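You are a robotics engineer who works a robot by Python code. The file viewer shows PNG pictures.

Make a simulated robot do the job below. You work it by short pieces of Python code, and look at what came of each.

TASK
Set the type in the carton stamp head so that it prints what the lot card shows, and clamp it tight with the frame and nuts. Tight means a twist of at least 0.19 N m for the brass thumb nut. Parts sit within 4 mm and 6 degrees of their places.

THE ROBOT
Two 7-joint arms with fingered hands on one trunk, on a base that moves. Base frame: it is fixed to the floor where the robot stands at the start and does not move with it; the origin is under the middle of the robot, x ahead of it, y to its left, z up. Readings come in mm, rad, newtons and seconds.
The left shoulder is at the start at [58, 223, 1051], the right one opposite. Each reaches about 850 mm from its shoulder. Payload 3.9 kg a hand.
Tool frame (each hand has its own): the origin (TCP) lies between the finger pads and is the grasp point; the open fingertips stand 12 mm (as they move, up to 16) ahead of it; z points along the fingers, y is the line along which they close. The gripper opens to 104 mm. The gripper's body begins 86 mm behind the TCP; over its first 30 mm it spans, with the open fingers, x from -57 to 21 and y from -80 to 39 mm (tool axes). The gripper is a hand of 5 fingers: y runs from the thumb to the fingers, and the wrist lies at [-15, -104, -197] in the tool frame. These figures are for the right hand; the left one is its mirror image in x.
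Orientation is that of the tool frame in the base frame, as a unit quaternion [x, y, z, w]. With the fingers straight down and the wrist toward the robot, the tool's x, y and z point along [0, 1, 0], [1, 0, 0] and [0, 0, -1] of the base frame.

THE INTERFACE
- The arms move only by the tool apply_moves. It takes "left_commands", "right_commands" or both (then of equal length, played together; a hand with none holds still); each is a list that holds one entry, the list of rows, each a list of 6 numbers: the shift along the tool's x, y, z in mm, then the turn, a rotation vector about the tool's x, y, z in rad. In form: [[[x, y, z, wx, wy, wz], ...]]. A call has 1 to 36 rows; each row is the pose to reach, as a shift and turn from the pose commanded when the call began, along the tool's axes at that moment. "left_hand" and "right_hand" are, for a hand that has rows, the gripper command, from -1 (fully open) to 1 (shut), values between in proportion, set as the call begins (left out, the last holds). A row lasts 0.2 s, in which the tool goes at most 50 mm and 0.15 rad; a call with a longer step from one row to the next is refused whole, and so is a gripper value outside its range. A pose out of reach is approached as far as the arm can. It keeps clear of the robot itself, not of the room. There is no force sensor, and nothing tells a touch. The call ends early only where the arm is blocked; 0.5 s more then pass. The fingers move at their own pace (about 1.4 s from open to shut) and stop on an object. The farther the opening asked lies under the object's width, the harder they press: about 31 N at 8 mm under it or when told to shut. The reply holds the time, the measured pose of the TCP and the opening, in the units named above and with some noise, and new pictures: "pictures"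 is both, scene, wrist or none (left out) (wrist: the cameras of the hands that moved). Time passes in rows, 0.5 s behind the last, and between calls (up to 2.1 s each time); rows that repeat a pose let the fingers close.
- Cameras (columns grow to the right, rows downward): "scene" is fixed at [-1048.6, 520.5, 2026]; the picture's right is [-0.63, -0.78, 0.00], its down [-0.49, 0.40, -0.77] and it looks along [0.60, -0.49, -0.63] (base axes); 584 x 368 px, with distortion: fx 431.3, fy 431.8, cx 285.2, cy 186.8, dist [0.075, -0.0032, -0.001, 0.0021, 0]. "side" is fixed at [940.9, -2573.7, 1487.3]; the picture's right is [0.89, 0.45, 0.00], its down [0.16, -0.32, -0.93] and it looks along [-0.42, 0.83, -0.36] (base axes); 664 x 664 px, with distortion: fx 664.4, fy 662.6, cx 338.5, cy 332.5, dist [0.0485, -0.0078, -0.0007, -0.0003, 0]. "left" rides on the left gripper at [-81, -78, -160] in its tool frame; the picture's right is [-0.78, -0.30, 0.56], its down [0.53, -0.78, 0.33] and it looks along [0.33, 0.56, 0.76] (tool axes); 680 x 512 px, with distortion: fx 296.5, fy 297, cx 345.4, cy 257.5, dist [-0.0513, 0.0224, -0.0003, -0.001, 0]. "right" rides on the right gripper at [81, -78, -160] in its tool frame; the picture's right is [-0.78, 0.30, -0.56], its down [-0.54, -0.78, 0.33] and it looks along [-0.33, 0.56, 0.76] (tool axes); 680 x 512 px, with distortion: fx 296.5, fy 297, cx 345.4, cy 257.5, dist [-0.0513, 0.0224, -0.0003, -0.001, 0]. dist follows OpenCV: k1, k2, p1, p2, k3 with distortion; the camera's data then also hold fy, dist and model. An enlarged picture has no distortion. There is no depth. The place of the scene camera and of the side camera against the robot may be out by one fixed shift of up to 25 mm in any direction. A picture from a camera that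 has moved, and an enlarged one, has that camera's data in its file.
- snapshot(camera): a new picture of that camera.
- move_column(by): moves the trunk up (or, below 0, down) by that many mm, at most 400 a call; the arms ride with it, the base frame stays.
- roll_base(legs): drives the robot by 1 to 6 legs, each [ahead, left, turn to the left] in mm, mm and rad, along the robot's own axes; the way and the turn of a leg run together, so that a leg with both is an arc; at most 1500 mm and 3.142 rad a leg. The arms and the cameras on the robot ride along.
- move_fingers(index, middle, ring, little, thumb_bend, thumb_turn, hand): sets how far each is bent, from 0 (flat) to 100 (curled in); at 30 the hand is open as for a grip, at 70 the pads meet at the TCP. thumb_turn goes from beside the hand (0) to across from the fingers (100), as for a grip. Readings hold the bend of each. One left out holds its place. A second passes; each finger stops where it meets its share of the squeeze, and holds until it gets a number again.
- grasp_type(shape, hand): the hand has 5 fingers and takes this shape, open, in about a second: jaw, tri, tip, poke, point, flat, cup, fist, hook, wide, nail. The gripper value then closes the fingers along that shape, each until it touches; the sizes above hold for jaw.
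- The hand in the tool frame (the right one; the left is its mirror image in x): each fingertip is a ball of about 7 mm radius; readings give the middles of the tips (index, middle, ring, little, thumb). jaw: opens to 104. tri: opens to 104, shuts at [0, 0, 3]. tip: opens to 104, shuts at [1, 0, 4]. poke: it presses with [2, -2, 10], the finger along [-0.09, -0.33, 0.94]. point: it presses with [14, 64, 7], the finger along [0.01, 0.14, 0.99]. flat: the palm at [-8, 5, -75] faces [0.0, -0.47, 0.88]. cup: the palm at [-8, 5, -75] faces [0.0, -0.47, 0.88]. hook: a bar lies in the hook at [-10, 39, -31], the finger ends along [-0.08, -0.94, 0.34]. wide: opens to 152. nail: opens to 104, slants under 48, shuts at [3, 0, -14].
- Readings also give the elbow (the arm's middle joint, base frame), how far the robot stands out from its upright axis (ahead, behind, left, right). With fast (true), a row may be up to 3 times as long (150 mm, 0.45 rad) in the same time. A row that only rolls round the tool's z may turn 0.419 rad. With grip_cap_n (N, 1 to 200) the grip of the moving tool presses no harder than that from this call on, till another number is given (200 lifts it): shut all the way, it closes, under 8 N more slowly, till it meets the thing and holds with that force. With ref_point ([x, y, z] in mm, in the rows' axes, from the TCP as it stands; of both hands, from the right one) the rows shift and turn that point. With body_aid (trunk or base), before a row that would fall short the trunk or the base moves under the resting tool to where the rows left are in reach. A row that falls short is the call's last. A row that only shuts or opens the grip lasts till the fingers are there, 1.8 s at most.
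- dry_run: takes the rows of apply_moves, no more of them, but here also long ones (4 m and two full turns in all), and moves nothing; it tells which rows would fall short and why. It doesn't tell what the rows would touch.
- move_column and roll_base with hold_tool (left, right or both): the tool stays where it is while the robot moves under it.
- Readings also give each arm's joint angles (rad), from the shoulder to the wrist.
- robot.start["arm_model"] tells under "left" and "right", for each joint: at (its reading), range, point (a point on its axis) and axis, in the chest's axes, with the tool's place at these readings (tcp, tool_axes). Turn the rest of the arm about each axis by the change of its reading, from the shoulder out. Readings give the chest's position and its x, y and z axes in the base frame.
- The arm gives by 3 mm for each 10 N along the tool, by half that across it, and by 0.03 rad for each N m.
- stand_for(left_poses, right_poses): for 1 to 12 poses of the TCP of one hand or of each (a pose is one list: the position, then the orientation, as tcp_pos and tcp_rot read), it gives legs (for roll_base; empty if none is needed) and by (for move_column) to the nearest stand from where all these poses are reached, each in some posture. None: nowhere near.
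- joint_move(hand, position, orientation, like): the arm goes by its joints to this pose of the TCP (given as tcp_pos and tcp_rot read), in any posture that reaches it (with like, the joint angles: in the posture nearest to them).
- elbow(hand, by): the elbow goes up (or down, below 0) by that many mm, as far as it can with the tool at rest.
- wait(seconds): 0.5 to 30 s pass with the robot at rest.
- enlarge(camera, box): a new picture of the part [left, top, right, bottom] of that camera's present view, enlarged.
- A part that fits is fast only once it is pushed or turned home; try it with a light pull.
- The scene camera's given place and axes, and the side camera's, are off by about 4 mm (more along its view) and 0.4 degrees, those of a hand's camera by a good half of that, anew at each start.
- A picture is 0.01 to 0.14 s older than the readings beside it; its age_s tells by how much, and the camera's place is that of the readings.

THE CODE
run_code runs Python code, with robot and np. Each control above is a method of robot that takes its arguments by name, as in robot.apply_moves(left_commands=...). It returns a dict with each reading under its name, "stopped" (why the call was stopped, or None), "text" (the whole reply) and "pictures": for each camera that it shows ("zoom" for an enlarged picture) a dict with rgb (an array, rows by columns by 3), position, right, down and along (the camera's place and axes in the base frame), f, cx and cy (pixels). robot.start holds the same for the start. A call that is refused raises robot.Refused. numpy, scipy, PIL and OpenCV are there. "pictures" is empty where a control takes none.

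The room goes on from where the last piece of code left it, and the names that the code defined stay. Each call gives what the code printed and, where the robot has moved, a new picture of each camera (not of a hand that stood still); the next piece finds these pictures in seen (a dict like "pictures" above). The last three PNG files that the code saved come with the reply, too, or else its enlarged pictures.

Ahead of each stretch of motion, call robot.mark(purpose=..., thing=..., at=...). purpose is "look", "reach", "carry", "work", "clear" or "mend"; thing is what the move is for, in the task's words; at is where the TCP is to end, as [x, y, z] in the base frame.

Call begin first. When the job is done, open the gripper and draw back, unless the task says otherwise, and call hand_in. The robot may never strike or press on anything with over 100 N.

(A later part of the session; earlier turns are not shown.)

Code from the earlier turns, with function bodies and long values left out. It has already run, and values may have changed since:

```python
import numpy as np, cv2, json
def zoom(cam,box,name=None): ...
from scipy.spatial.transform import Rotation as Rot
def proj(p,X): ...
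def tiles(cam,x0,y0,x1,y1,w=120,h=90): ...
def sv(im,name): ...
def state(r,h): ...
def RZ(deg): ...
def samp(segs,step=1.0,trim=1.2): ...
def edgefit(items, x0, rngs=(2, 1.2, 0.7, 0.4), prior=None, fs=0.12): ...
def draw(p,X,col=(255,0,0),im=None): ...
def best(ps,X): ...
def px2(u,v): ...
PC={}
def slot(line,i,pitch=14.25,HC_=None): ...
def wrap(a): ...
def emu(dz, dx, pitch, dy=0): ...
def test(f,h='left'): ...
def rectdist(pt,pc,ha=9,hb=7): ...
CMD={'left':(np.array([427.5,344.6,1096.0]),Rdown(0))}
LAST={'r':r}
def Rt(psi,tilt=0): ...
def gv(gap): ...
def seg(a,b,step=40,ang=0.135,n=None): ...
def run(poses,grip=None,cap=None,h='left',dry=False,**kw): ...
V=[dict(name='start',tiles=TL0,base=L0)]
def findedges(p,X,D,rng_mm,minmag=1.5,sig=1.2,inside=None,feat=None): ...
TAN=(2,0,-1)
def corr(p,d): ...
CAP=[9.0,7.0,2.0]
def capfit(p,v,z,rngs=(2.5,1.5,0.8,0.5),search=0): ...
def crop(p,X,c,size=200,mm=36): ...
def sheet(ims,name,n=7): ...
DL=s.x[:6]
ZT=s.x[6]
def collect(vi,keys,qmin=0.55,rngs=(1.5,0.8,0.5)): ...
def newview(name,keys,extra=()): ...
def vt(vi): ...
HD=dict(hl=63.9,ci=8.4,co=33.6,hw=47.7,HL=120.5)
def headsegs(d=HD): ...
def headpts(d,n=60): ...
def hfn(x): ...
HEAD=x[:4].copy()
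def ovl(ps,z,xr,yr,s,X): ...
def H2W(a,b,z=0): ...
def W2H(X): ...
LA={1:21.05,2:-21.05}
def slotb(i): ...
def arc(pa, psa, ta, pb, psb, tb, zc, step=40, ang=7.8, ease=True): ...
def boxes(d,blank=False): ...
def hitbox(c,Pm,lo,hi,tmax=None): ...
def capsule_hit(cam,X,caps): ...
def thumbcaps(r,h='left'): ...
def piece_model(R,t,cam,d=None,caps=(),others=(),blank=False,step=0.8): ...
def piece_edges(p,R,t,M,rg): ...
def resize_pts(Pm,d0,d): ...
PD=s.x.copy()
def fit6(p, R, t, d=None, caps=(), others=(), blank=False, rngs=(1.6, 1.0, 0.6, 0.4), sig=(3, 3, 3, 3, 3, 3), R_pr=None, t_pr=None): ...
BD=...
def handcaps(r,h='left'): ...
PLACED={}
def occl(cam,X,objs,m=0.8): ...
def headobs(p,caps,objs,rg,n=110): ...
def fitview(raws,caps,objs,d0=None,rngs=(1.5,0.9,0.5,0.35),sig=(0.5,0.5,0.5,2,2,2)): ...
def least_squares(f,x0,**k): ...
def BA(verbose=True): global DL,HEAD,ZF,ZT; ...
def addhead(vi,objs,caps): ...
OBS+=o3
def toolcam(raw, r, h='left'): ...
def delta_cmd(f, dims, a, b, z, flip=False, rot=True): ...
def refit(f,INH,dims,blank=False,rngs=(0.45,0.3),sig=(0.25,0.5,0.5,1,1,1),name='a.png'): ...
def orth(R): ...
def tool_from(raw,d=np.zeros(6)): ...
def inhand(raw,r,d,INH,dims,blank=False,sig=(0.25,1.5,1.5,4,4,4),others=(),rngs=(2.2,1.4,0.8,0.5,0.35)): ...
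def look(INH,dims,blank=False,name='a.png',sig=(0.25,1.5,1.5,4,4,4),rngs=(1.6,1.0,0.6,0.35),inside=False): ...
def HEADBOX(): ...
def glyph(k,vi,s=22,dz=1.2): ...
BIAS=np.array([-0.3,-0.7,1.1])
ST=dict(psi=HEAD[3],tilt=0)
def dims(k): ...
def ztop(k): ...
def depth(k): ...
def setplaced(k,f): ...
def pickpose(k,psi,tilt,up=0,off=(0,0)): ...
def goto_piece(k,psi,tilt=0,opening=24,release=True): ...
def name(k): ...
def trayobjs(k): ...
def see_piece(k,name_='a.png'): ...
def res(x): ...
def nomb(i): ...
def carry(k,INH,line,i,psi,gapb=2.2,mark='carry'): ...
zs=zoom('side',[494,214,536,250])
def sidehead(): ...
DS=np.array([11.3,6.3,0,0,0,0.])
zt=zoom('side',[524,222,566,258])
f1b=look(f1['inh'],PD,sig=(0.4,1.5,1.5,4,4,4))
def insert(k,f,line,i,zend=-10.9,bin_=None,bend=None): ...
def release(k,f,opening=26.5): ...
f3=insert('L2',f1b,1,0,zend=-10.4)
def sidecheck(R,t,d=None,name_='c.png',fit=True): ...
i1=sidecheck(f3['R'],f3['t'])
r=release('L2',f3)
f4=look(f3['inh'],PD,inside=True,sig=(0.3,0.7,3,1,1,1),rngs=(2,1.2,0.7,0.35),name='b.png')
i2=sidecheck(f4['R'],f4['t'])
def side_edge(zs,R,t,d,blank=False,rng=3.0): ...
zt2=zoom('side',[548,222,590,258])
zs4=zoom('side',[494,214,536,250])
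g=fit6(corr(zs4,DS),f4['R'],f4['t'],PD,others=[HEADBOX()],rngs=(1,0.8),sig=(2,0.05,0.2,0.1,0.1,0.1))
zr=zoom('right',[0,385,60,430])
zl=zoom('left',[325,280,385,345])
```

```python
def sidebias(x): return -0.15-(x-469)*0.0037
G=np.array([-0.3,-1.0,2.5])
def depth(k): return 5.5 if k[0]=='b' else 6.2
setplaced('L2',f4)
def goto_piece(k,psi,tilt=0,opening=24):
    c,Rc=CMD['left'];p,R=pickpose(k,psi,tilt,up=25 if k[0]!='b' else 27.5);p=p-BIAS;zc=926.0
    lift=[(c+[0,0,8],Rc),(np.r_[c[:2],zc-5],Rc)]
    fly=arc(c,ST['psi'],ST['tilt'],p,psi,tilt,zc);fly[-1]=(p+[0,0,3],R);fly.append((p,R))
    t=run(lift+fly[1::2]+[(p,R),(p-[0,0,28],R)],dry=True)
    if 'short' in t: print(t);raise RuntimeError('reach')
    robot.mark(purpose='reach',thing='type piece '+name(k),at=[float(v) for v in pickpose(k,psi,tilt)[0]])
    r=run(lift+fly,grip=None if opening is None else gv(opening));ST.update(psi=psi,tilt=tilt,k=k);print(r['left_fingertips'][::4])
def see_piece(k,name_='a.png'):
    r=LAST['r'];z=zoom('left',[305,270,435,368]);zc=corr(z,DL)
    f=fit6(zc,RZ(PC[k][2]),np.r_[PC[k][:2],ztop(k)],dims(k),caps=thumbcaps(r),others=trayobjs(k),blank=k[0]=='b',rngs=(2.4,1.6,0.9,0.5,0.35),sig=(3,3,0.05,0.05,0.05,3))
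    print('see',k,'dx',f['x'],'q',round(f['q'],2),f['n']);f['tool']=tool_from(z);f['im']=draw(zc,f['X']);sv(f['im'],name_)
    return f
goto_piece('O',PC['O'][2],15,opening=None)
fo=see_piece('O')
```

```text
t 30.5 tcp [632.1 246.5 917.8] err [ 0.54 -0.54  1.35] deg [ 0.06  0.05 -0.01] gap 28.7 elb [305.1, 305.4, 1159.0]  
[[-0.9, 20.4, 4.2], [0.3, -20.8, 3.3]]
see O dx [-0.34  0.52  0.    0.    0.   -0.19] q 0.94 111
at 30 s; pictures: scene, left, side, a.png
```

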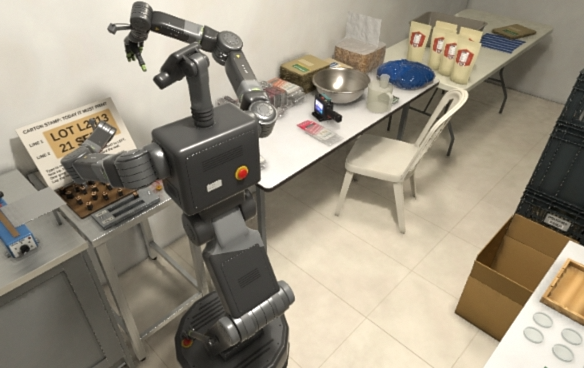

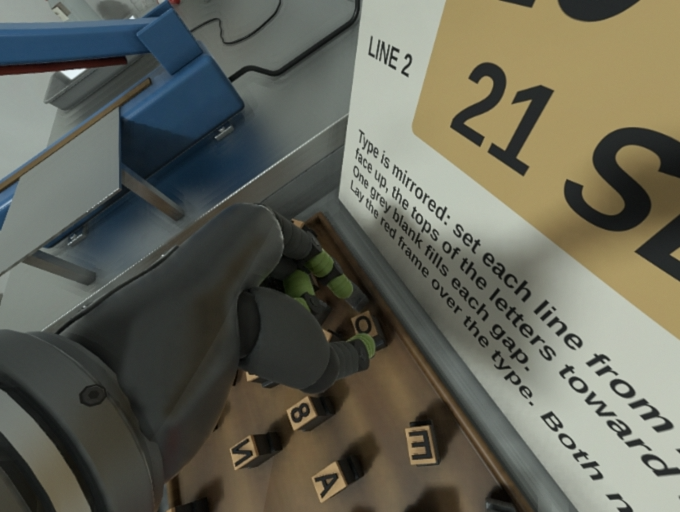

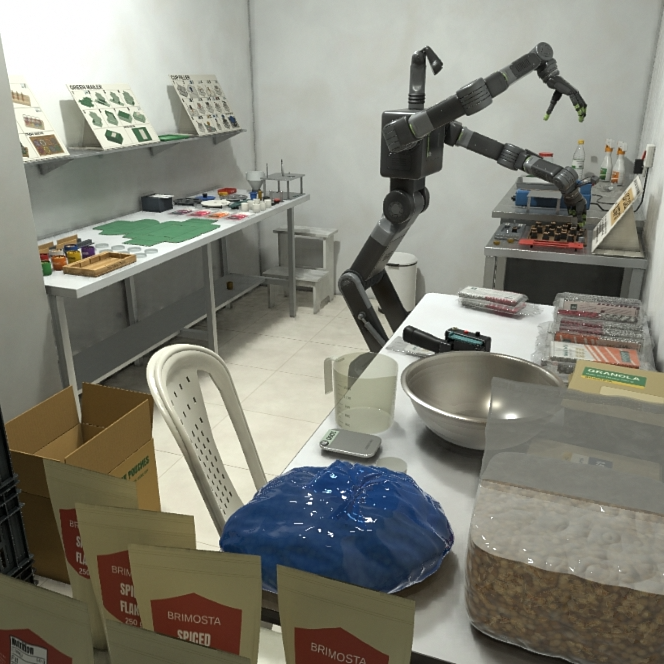

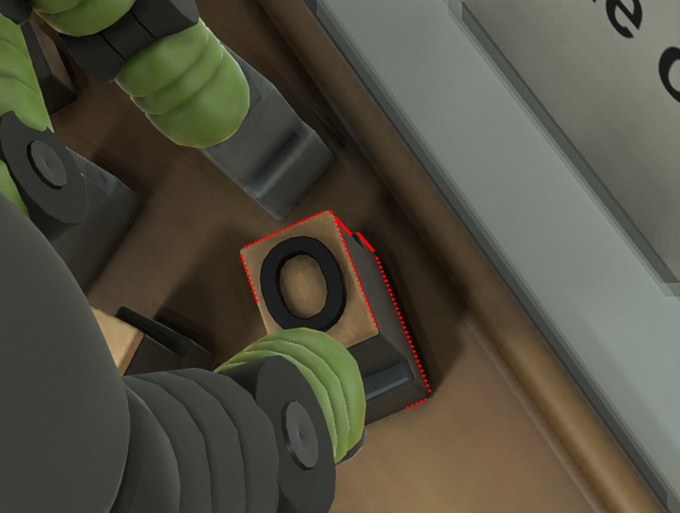

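```python
def grasp(k,f,off=(0,0),opening=None):
    psi,tilt=ST['psi'],ST['tilt'];dpsi=wrap(np.degrees(np.arctan2(f['R'][1,0],f['R'][0,0]))-psi);dpsi=(dpsi+90)%180-90
    psi+=dpsi;R=Rt(psi,tilt);p=f['t']-[0,0,depth(k)]+RZ(psi)@[off[0],off[1],0]-R@G;pt,Rtl=f['tool']
    g=CMD['left'][0]+(p-pt);Rg=R@Rtl.T@CMD['left'][1];dz=CMD['left'][0][2]-g[2]
    run([(g+[0,0,dz-6],Rg),(g+[0,0,6],Rg),(g,Rg)],grip=None if opening is None else gv(opening))
    print(LAST['r']['left_fingertips'][::4])
    r=run([CMD['left']],grip=1,cap=12);ST['psi']=psi;print(r['left_fingertips'][::4])
    z=zoom('left',[295,270,425,368]);pt,Rtl=tool_from(z)
    inh=(Rtl.T@f['R'],Rtl.T@(f['t']+[0,0,1.2]-pt));inh[1][1]=-1.0
    h=inhand(z,r,np.zeros(6),inh,dims(k),k[0]=='b',sig=(0.3,1.5,1,3,3,3),others=trayobjs(k))
    print('in hand',h['inh'][1],'x',h['x'],'q',round(h['q'],2),'lift',round(h['t'][2]-ztop(k),2));h['im']=draw(h['zc'],h['X']);return h
def hover_measure(k,inh):
    d=dims(k);bl=k[0]=='b';f=look(inh,d,blank=bl,name=None,sig=(0.3,1.5,1.5,4,4,4))
    zs=zoom('side',[494,210,536,246]);dz,q=side_edge(zs,f['R'],f['t'],d,bl);print('side dz',dz,q)
    if dz is not None and q[0]<0.35:
        dz-=sidebias(f['t'][0]);v=f['t']-f['zc']['position'];t2=f['t']+v*dz/v[2];pt,Rtl=f['tool']
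        g=inhand(f['raw'][0],LAST['r'],f['d'],(f['inh'][0],Rtl.T@(t2-pt)),d,bl,sig=(1,1,0.08,2,2,2),rngs=(0.6,0.4,0.3),others=[(RZ(v[2]),np.r_[v[:2],v[3]],v[4]) for v in PLACED.values()])
        for key in('d','raw','im'):g[key]=f[key]
        f=g
    ro=-np.degrees(Rot.from_matrix(RZ(HEAD[3]+(180 if (f['R'][:2,0]@RZ(HEAD[3])[:2,0])<0 else 0))@f['R'].T).as_rotvec())@RZ(HEAD[3])
    print('=> q',round(f['q'],2),'inh',f['inh'][1],'FOOT',f['foot'],'rot',ro,'tips',LAST['r']['left_fingertips'][::4])
    zsc=corr(zs,DS);im=draw(zsc,piece_model(f['R'],f['t'],zsc['position'],d,blank=bl,step=1.5)[0]@f['R'].T+f['t']+[0.47,0,sidebias(f['t'][0])]);u,v=proj(zsc,f['t']-[0,0,14])[0]
    f['side']=cv2.resize(cv2.getRectSubPix(im,(200,205),(float(u),float(v))),(500,513),interpolation=cv2.INTER_CUBIC)
    return f
h=grasp('O',fo,off=(-0.8,0),opening=23)
assert h['q']>0.55
carry('O',h['inh'],1,1,HEAD[3])
f1=hover_measure('O',h['inh']);sv(np.hstack([h['im'],f1['im'],f1['side']]),'a.png')
```

```text
t 32.1 tcp [630.2 242.5 892.2] err [-0.84 -1.99  1.28] deg [ 0.2  -0.01 -0.03] gap 22.0 elb [305.4, 298.5, 1147.4]  
[[0.5, 17.8, 3.7], [0.4, -19.1, 2.5]]
t 33.5 tcp [630.1 242.7 892.2] err [-0.94 -1.79  1.28] deg [ 0.2   0.1  -0.03] gap 14.0 elb [305.4, 298.5, 1147.4]  
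[[-0.9, 12.8, 4.1], [0.0, -14.9, 2.9]]
in hand [-2.15 -1.23 -3.42] x [-0.32 -0.84 -0.95 -0.07  0.64 -1.91] q 0.86 lift 0.24
t 37.1 tcp [385.9 163.8 912. ] err [-0.09 -1.12  2.87] deg [-0.38  0.16  0.13] gap 13.8 elb [170.7, 493.3, 1180.1]  
view [-0.12 -0.44  0.27  0.64 -0.87 -2.08] (480, 0.83) | piece q 0.84 67 inh [-2.62 -1.04 -3.12] FOOT [ 18.63 -42.62   5.16] rot [-0.53  2.62  0.08]
side dz 0.7535703546971647 (0.06, 13)
=> q 0.88 inh [-2.86 -1.36 -3.67] FOOT [ 18.46 -42.7    5.74] rot [-0.52  2.35  0.04] tips [[-0.9, 12.8, 4.1], [-0.8, -14.5, 3.2]]
at 37 s; pictures: scene, left, side, a.png
```

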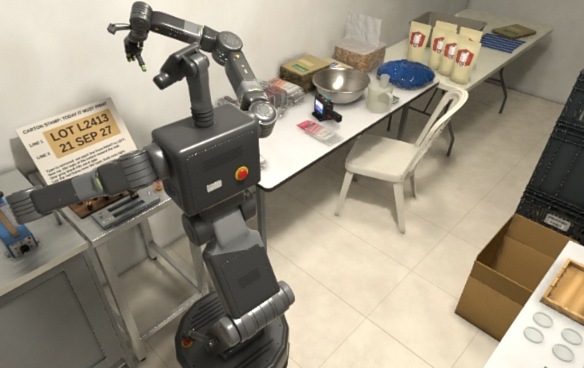

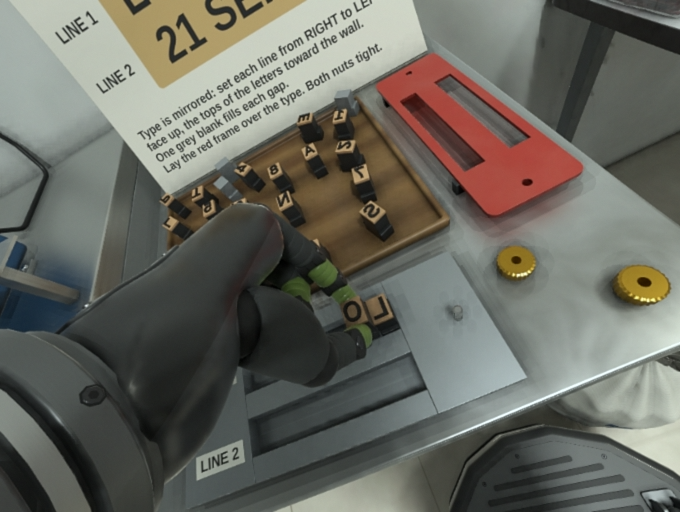

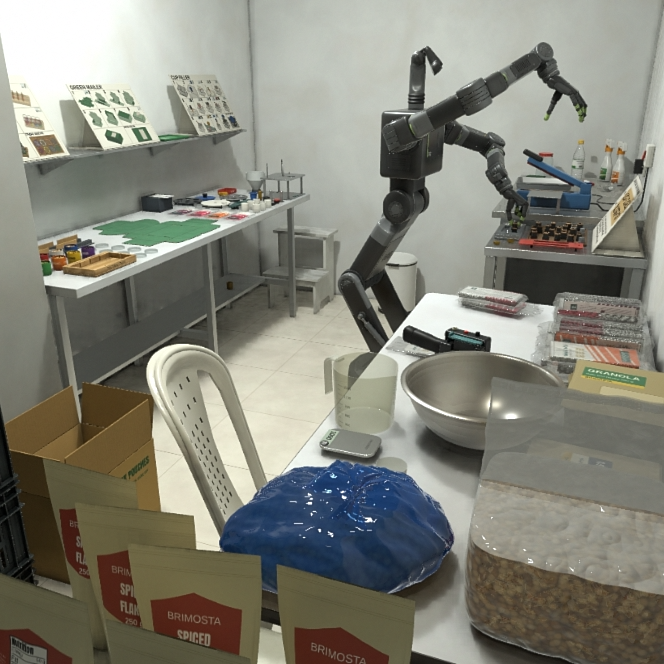

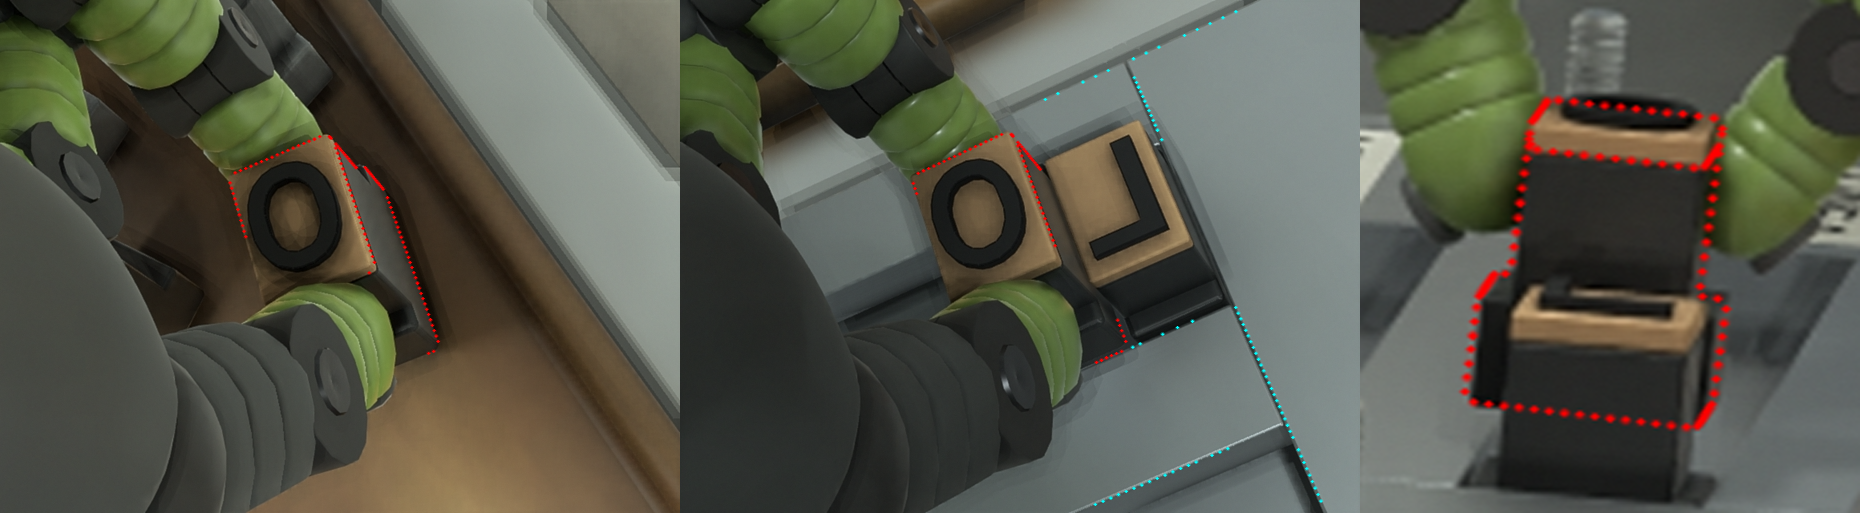

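```python
HB={}
def learn_bias(f,key):
    HB[key]=(f['tool'][0]-CMD['left'][0],np.degrees(Rot.from_matrix(f['tool'][1]@CMD['left'][1].T).as_rotvec()));print('bias',key,HB[key])
learn_bias(f1,(1,0))
def rotof(f): return -np.degrees(Rot.from_matrix(RZ(HEAD[3]+(180 if (f['R'][:2,0]@RZ(HEAD[3])[:2,0])<0 else 0))@f['R'].T).as_rotvec())@RZ(HEAD[3])
def binof(i): return min(ST['lastb']+14.6,56.6) if i>0 else -56.5
def remeasure(k,f,inside=False):
    # the piece is fixed in the hand: narrow search
    return look(f['inh'],dims(k),blank=k[0]=='b',inside=inside,sig=(0.1,0.5,0.5,1,1,1) if not inside else (0.15,0.7,1,2,2,2),rngs=(0.45,0.3) if not inside else (1.2,0.7,0.35),name=None)
def insert(k,f,line,i,zend=-10.9,bend=None):
    d=dims(k);a=LA[line];bin_=binof(i);bend=nomb(i) if bend is None else bend;z0=f['foot'][2]
    zs_=([2.4,0.8] if z0>3 else [0.6])+[-4]
    poses=[delta_cmd(f,d,a,bin_,z) for z in zs_]+[delta_cmd(f,d,a,(bin_+bend)/2,zend+0.7),delta_cmd(f,d,a,bend,zend)]
    run(poses);return remeasure(k,f,True)
def settle(k,f,line,i):
    ims=[]
    if abs(f['foot'][0]-LA[line])>0.9 or np.abs(rotof(f)).max()>1.5:
        p=delta_cmd(f,dims(k),LA[line],binof(i),1.5);run([p]);f=remeasure(k,f);ims.append(f['im'])
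        assert abs(f['foot'][0]-LA[line])<0.9 and f['q']>0.4
    f=insert(k,f,line,i);ims.append(f['im']);return f,ims
f3,ims=settle('O',f1,1,1);sv(np.hstack(ims),'a.png')
```

```text
bias (1, 0) (array([-1.86, -1.84,  2.38]), array([-0.31,  0.12,  0.07]))
t 37.7 tcp [387.5 164.6 907.6] err [-0.03 -0.62  2.61] deg [-0.21  0.2   0.23] gap 13.8 elb [170.9, 492.4, 1175.5]  
view [ 0.11  0.38  0.08 -1.9   0.13 -0.99] (507, 0.83) | piece q 0.8 66 inh [-2.87 -1.36 -3.67] FOOT [ 21.18 -41.63   2.  ] rot [0.18 0.07 0.13]
t 38.7 tcp [386.6 163.5 894.7] err [-0.91 -0.36  2.62] deg [-0.04  0.29  0.36] gap 13.7 elb [173.3, 488.3, 1167.5]  
view [ 0.19  0.62  0.25 -2.09  0.33 -0.63] (480, 0.84) | piece q 1.0 23 inh [-2.65 -1.37 -3.69] FOOT [ 21.22 -43.24 -10.81] rot [-0.26  0.19  0.6 ]
at 39 s; pictures: scene, left, side, a.png
```

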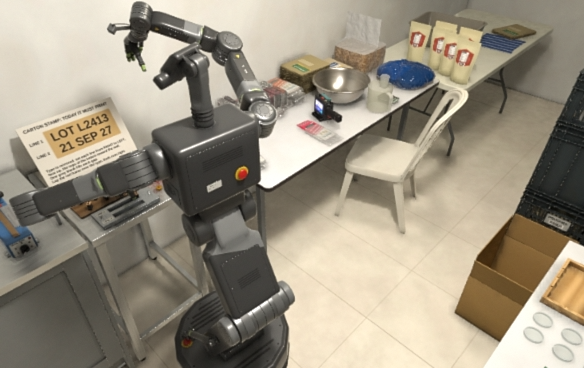

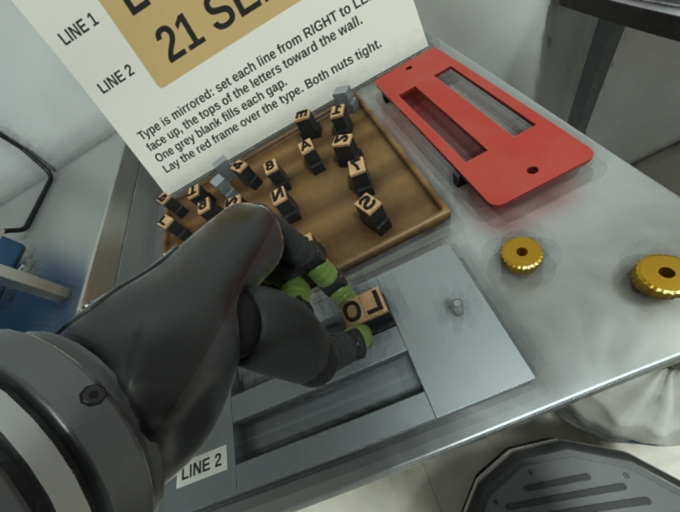

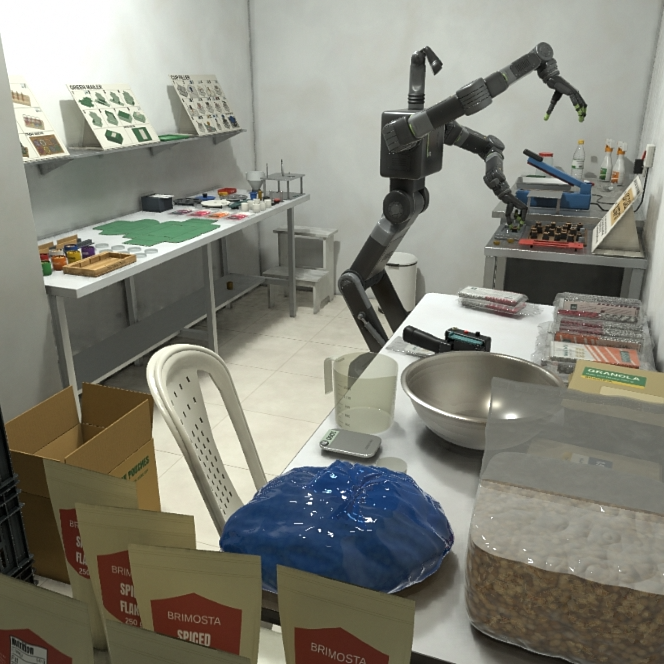

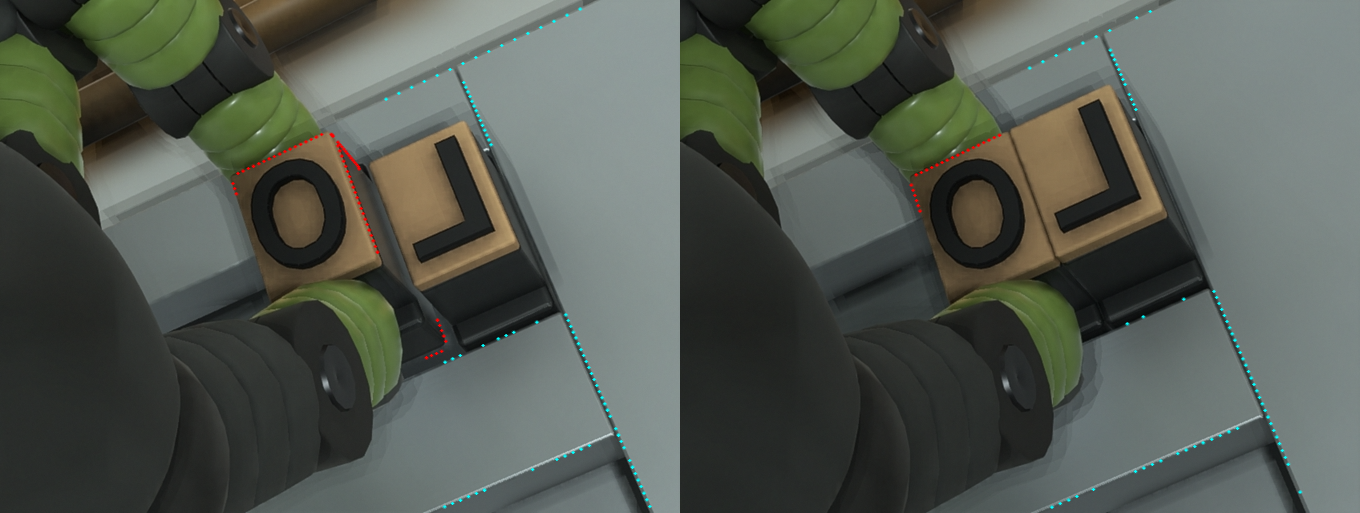

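```python
BL=[]
def carry(k,INH,line,i,psi,gapb=2.2,mark='carry',bias=None):
    c,Rc=CMD['left'];d=dims(k);tilt=ST['tilt']
    # expected in-hand pose once lifted: leaning 2.3 deg toward the index finger
    Rp=INH[0];lean=np.degrees(np.arcsin(Rp[1,2]));Rx=Rot.from_rotvec([np.radians(2.3-lean),0,0]).as_matrix()
    if abs(np.degrees(np.arcsin((Rx@Rp)[1,2]))-2.3)>0.1: Rx=Rx.T
    con=INH[1]+Rp@[0,0,-depth(k)];Rp=Rx@Rp;footl=con+Rp@[0,0,depth(k)-d[4]]
    R0=Rt(psi,tilt);sg=(R0@Rp)[:2,0]@RZ(HEAD[3])[:2,0];R=RZ(HEAD[3]+(0 if sg>0 else 180))@Rp.T
    assert Rot.from_matrix(R@R0.T).magnitude()<0.15
    b=nomb(i)+gapb;bias=HB.get((0 if psi>-90 else 1),(np.array([0,-1,2.]),0))[0] if bias is None else bias
    p=H2W(LA[line],b,4.0)-R@footl-bias
    zc=905.0+(p[2]-HEAD[2]-4.0)
    robot.mark(purpose=mark,thing='type piece '+name(k),at=[float(v) for v in H2W(LA[line],nomb(i),-11)-R@footl])
    lift=[(c+[0,0,10],Rc),(np.r_[c[:2],zc-1],Rc)]
    side=RZ(HEAD[3])@[0,2.0,0];fly=arc(c,ST['psi'],tilt,p+side,psi,tilt,zc);fly[-1]=(fly[-1][0],R)
    down=[(p+[0,0,9]+side,R),(p+[0,0,1.5],R),(p,R)]
    t=run(lift+fly[1::2]+down+[(p-[0,0,16],R)],dry=True)
    if 'short' in t: print(t);raise RuntimeError('reach')
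    run(lift+fly+down);ST.update(psi=psi,held=name(k))
HB={0:HB[(1,0)]}
def released(k,f,opening):
    r=release(k,f,opening);t=r['left_fingertips'];w=t[0][1]-t[4][1]-14;print('tips',t[::4],'free width',round(w,1));return w
w=released('O',f3,24)
z=zoom('left',[295,270,425,368],'b.png')
```

```text
t 40.3 tcp [386.7 163.1 894.6] err [-0.81 -0.76  2.52] deg [-0.04  0.29  0.36] gap 21.9 elb [170.3, 487.6, 1165.9]  
tips [[0.0, 18.9, 4.5], [0.6, -20.1, 2.6]] free width 25.0
at 40 s; pictures: scene, left, side, b.png
```

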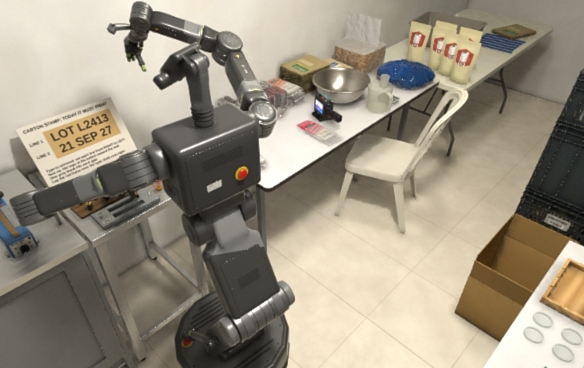

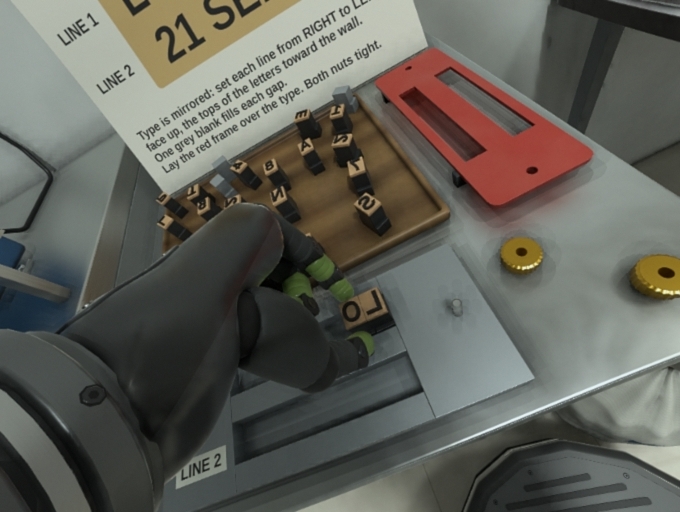

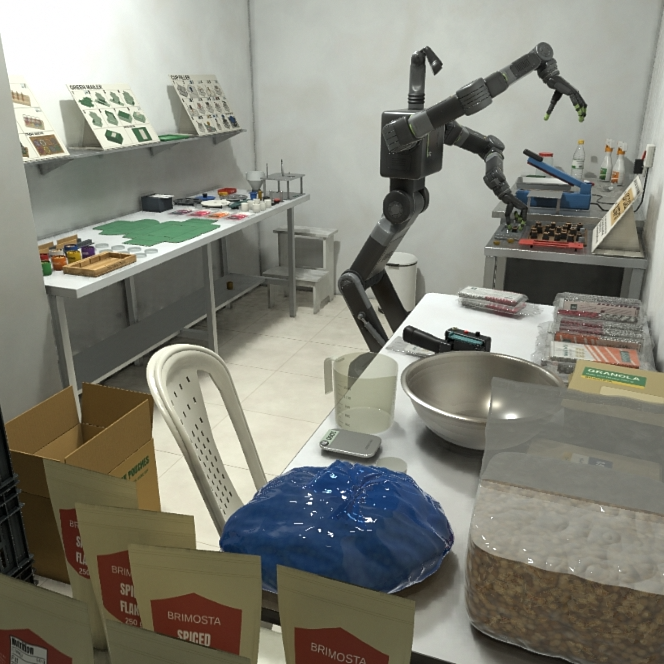

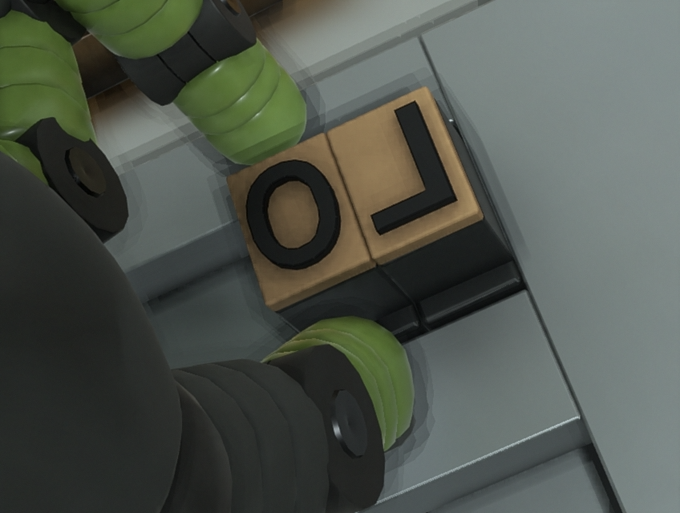

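```python
goto_piece('T',wrap(PC['T'][2]+180),0,opening=None)
fo=see_piece('T');assert fo['q']>0.6 and np.abs(fo['x'][:2]).max()<2.2
h=grasp('T',fo);assert h['q']>0.55
carry('T',h['inh'],1,2,HEAD[3]-180,gapb=4.0)
f1=hover_measure('T',h['inh']);learn_bias(f1,1);sv(np.vstack([np.hstack([fo['im'],h['im']]),np.hstack([f1['im'],np.pad(f1['side'],((0,0),(0,180),(0,0)))])]),'a.png')
```

```text
t 43.0 tcp [593.4 314.3 918.8] err [-0.66  0.01  2.18] deg [-0.17  0.16 -0.07] gap 22.0 elb [231.1, 458.0, 1216.5]  
[[0.0, 18.9, 4.5], [0.6, -20.1, 2.6]]
see T dx [-0.75 -0.69  0.   -0.01 -0.   -0.03] q 0.83 159
t 44.0 tcp [593.4 314.7 893.1] err [-1.42  0.22  2.32] deg [-0.2   0.08 -0.14] gap 22.0 elb [236.6, 453.8, 1208.0]  
[[0.0, 18.9, 4.5], [0.6, -20.1, 2.6]]
t 45.4 tcp [593.2 315.1 893.2] err [-1.62  0.62  2.42] deg [-0.2   0.08 -0.05] gap 13.2 elb [236.6, 453.8, 1208.0]  
[[-0.7, 11.7, 3.6], [0.2, -14.6, 3.2]]
in hand [-0.32 -1.39 -2.42] x [ 0.46 -0.01 -2.03 -0.01 -0.47 -1.57] q 0.86 lift -0.83
t 51.6 tcp [379.2 177.8 911.3] err [-2.22 -1.38  1.57] deg [-0.03  0.22  0.27] gap 11.9 elb [287.3, 381.8, 1189.0]  
view [ 0.75 -0.81 -0.03  2.03  2.91 -0.96] (580, 0.78) | piece q 0.79 125 inh [-1.03 -1.29 -2.39] FOOT [ 15.99 -22.17   2.79] rot [0.13 1.5  1.38]
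side dz 2.3920379278163235 (0.04, 20)
=> q 0.67 inh [-2.   -2.45 -4.63] FOOT [ 16.83 -21.38   5.  ] rot [-0.27  2.25  1.74] tips [[-0.7, 11.7, 3.6], [-1.5, -15.0, 2.2]]
bias 1 (array([-4.56,  0.64,  0.81]), array([ 0.21,  0.19, -0.03]))
at 52 s; pictures: scene, left, side, a.png
```

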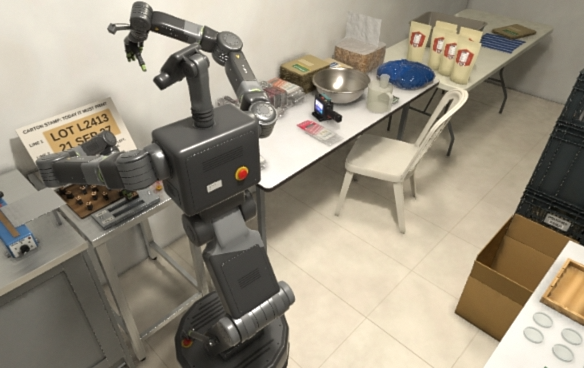

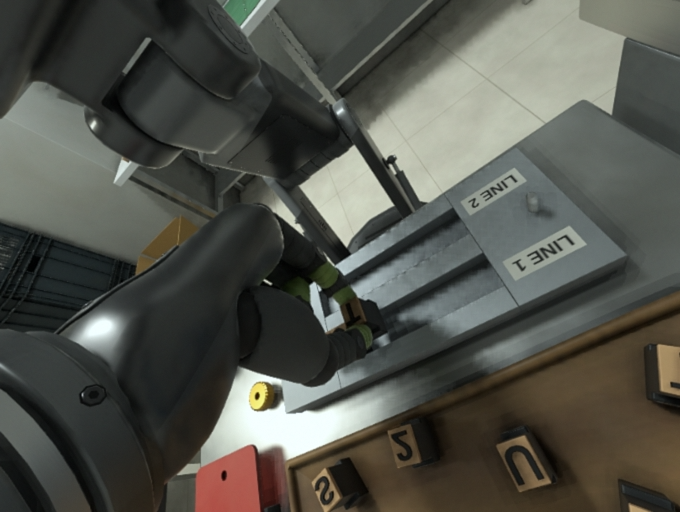

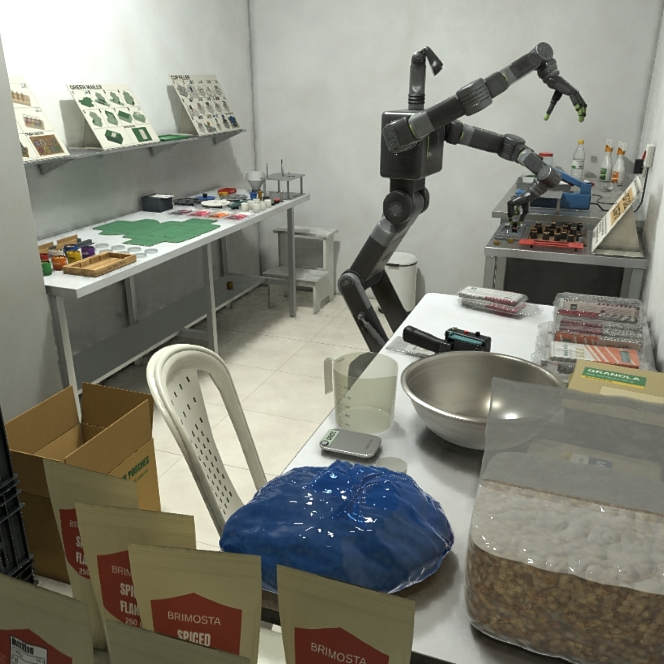

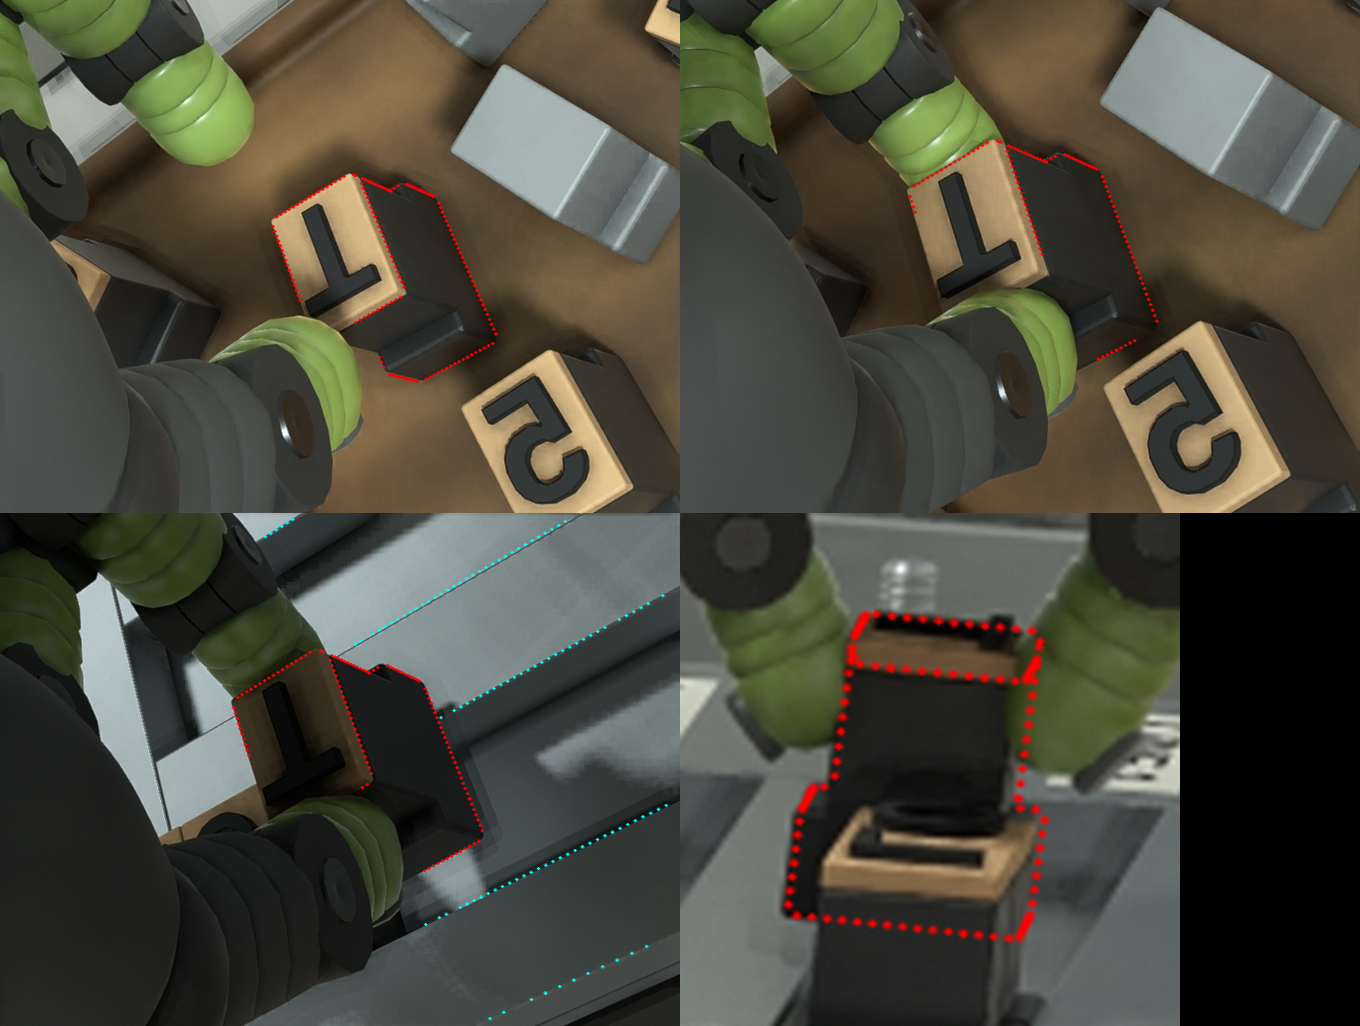

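```python
rT=LAST['r']
vi=newview('flipT',['S','2c','U','1b','3'])
V[vi]['tiles']+=tiles('left',340,140,640,400,w=150,h=113)
objs=[(f1['R'],f1['t'],PD)]+[(RZ(v[2]),np.r_[v[:2],v[3]],v[4]) for v in PLACED.values()]
d,O,q=fitview(V[vi]['tiles'],handcaps(rT),objs,d0=f1['d'].copy(),rngs=(1,0.6,0.35),sig=(1.5,1.5,1.5,5,5,5));print(d,q);V[vi]['d']=d
o4,i4=collect(vi,['S','2c','U','1b','3'],0.5,rngs=(2.5,1.5,0.8,0.5));print([(k,(f_['x']-PC[k]).round(1).tolist(),round(f_['q'],2)) for _,k,f_ in o4])
for o in o4:o[2]['cap']=list(CAP)
OBS+=o4;addhead(vi,objs,handcaps(rT))
old=(DL.copy(),ZT,HEAD.copy());plH={k:W2H([v[0],v[1],v[3]]) for k,v in PLACED.items()}
BA()
for k in PLACED: w=H2W(*plH[k]);PLACED[k][:4]=[w[0],w[1],HEAD[3],w[2]]
def fitside():
    global DS
    Pm,Dm=sidehead();X=Pm@RZ(HEAD[3]).T+HEAD[:3];D=Dm@RZ(HEAD[3]).T
    for rg in(2,1.2,0.8):
        e,n,ok,sc=findedges(corr(zs,DS),X,D,rg,minmag=1,sig=1.5)
        s=least_squares(lambda x:(((proj(corr(zs,np.r_[x[:2],0,0,0,0]),X)-e)*n).sum(1)/sc)[ok],DS[:2],loss='cauchy',f_scale=0.2);DS[:2]=s.x
    print('DS',DS,[(k,round(side_edge(best([zt,zt2],[*PC[k][:2],ZT]),RZ(PC[k][2]),np.r_[PC[k][:2],ZT],PD,rng=1.5)[0]-sidebias(PC[k][0]),2)) for k in['S','7','2c','U','N','A','3','1b','J']])
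fitside()
f1=hover_measure('T',f1['inh']);learn_bias(f1,1);sv(np.hstack([f1['im'],f1['side']]),'a.png')
```

```text
[-0.51 -1.   -0.27  0.63  7.54 -3.53] (1274, 0.66)
[('S', [0.3, -0.0, -0.2], np.float64(0.97)), ('2c', [0.4, -0.2, -0.2], np.float64(0.95)), ('U', [0.6, -0.3, -0.2], np.float64(1.0))]
DL [ 0.41 -1.8   0.35 -1.81  1.02  0.35] ZT 896.35 HEAD [359.6  201.23 880.9    5.67] [ 64.34   8.45  33.63  47.87 120.09] med 0.102 
 [[ 0.06  0.07 -0.02 -1.57  1.74  0.84]
 [ 0.06  0.02 -0.06 -0.31 -1.61  0.99]
 [ 0.22  0.17  0.14  0.3   0.1   0.24]
 [-0.27 -0.07  0.14  0.51 -2.41 -1.07]
 [-0.13 -0.67 -0.23  0.08  4.17 -2.53]]
DS [10.07  6.49  0.    0.    0.    0.  ] [('S', np.float64(0.24)), ('7', np.float64(0.26)), ('2c', np.float64(0.26)), ('U', np.float64(0.3)), ('N', np.float64(0.27)), ('A', np.float64(0.27)), ('3', np.float64(0.28)), ('1b', np.float64(0.33)), ('J', np.float64(0.28))]
view [ 0.47 -0.41 -0.27  0.96  1.72 -1.38] (619, 0.8) | piece q 0.67 122 inh [-2.48 -2.42 -4.6 ] FOOT [ 16.7  -21.19   5.02] rot [-0.21  2.75  0.93]
side dz -0.18008464605503208 (0.07, 17)
=> q 0.68 inh [-2.32 -2.16 -4.23] FOOT [ 16.57 -21.33   4.65] rot [-0.14  2.48  0.94] tips [[-0.7, 11.7, 3.6], [-1.5, -15.0, 2.2]]
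bias 1 (array([-4.  ,  0.09,  1.07]), array([0.16, 0.18, 0.05]))
at 52 s; pictures: a.png
```

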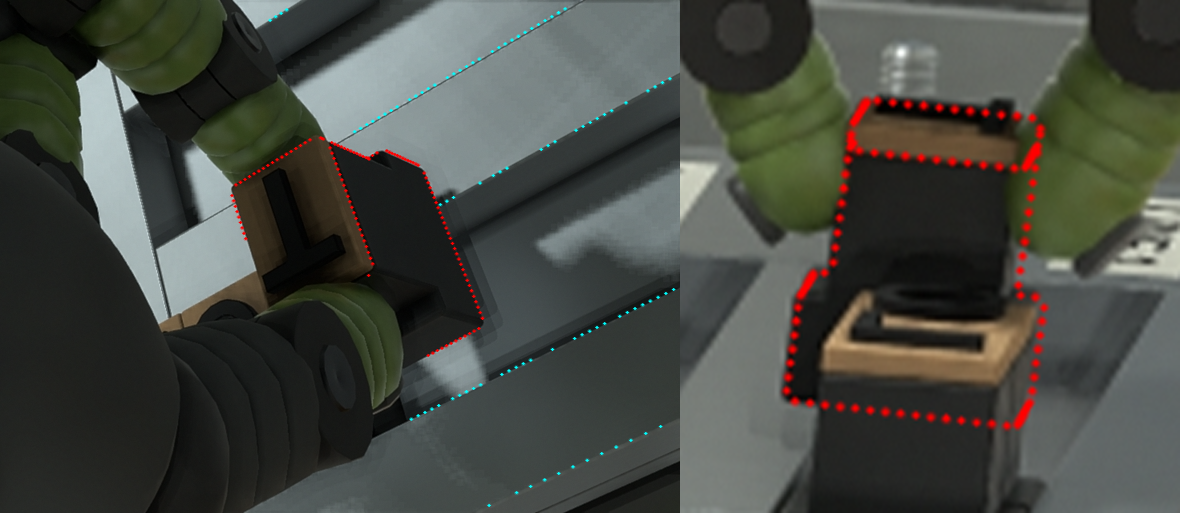

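```python
def sidebias(x): return 0.0-(x-469)*0.0037
def sideim(f,k):
    zs=zoom('side',[494,210,536,246]);d=dims(k);zsc=corr(zs,DS)
    im=draw(zsc,piece_model(f['R'],f['t'],zsc['position'],d,blank=k[0]=='b',step=2.0)[0]@f['R'].T+f['t']+[0.3,0,sidebias(f['t'][0])]);u,v=proj(zsc,f['t']-[0,0,20])[0]
    print('side dz',side_edge(zs,f['R'],f['t'],d,k[0]=='b',rng=1.5))
    return cv2.resize(cv2.getRectSubPix(im,(200,205),(float(u),float(v))),(500,513),interpolation=cv2.INTER_CUBIC)
pB=delta_cmd(f1,PD,LA[1],binof(2)+0.2,1.6);pA=delta_cmd(f1,PD,LA[1],binof(2)+1.2,2.6)
run([pA,pB]);f2=remeasure('T',f1);sv(np.hstack([f2['im'],sideim(f2,'T')]),'a.png')
```

```text
t 52.2 tcp [385.3 171.6 909.1] err [-0.16 -0.79  2.5 ] deg [-0.02 -0.15 -0.17] gap 11.9 elb [288.5, 381.2, 1190.1]  
view [ 0.08 -0.02  1.74 -1.02  0.43  0.15] (583, 0.75) | piece q 0.65 124 inh [-2.32 -2.14 -4.23] FOOT [ 22.03 -28.5    2.83] rot [-0.11 -0.36 -0.08]
side dz (np.float64(-0.4101459061759093), (0.04, 20))
at 52 s; pictures: scene, left, side, a.png
```

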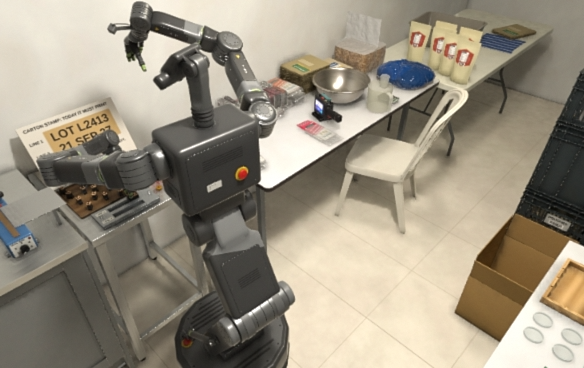

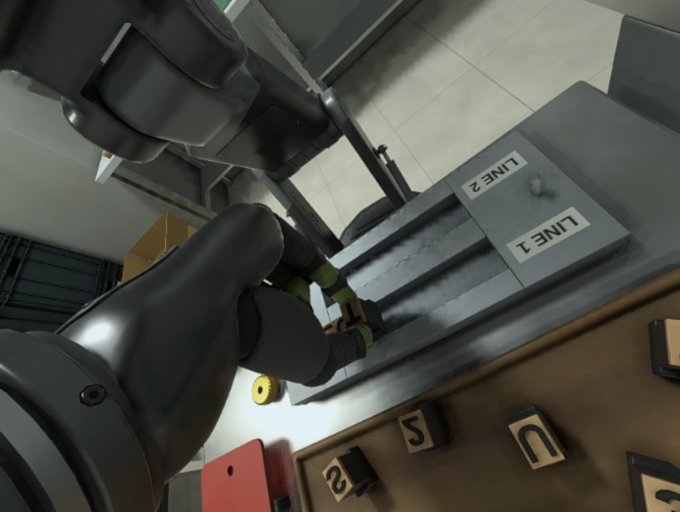

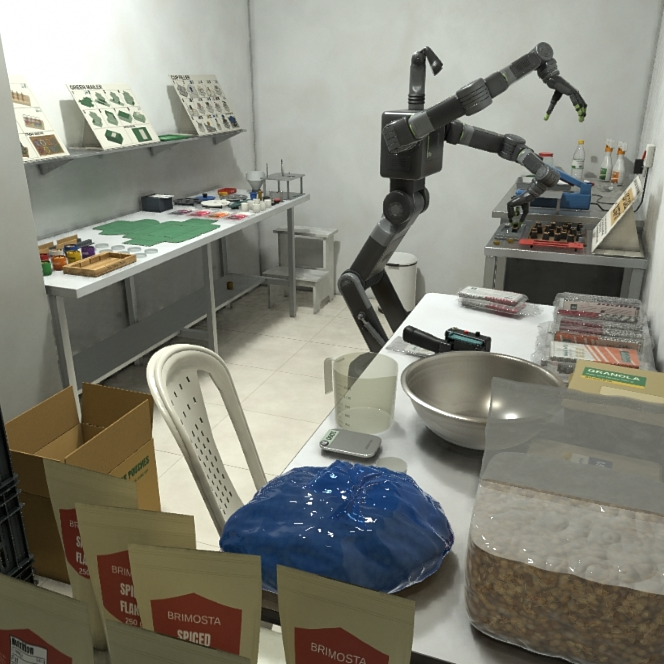

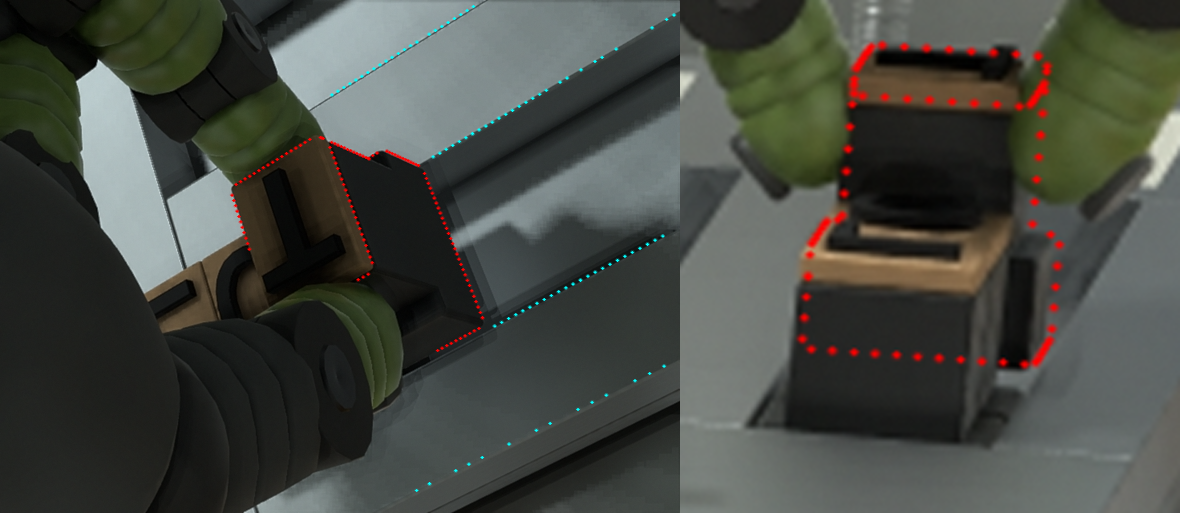

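```python
def local_a(f,line,k):
    # offset (mm, across the channel) of the seen channel edges from the model, near the piece
    zc=f['zc'];sg=1 if line==1 else -1;out=[];oth=[(f['R'],f['t'],dims(k))]+[(RZ(v[2]),np.r_[v[:2],v[3]],v[4]) for v in PLACED.values()]
    r=LAST['r'];p,R=f['tool'];t=np.array(r['left_fingertips'][0]);caps=thumbcaps(r)+[(p+R@t,p+R@(t+[0,22,-28]),9)]
    for a in(sg*HD['ci'],sg*HD['co']):
        bs=np.arange(max(-63,f['foot'][1]-40),min(63,f['foot'][1]+40),0.5);X=np.array([H2W(a,b) for b in bs])
        kk=~capsule_hit(zc['position'],X,caps)&~occl(zc['position'],X,oth,m=0.5);X=X[kk]
        if len(X)<8: out.append(None);continue
        A=RZ(HEAD[3]);e,n,ok,sc=findedges(zc,X,np.tile(A[:,1],(len(X),1)),0.8,minmag=1.0)
        if ok.sum()<8: out.append(None);continue
        da=((e-proj(zc,X))*n).sum(1)/((proj(zc,X+A[:,0])-proj(zc,X))*n).sum(1)
        out.append((round(float(np.median(da[ok])),2),round(float(np.median(np.abs(da[ok]-np.median(da[ok])))),2),int(ok.sum())))
    return out
def side_fix(k,f,rng=1.5):
    d=dims(k);zs=zoom('side',[494,210,536,246]);dz,q=side_edge(zs,f['R'],f['t'],d,k[0]=='b',rng=rng)
    if dz is None or q[0]>0.35: print('no side');return f
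    dz-=sidebias(f['t'][0]);v=f['t']-f['zc']['position'];sh=v*dz/v[2];g=dict(f);g['t']=f['t']+sh;g['foot']=W2H(g['t']+f['R']@[0,0,-d[4]])
    g['tool']=(f['tool'][0]+sh,f['tool'][1]);print('side fix',round(dz,2),'FOOT',g['foot']);return g
print(local_a(f1,1,'T'),local_a(f2,1,'T'));g2=side_fix('T',f2)
```

```text
[(-0.06, 0.01, 61), (0.1, 0.02, 84)] [(-0.05, 0.0, 67), (0.16, 0.02, 70)]
side fix -0.72 FOOT [ 21.69 -28.87   2.11]
at 52 s; pictures: 471_zoom.png
```

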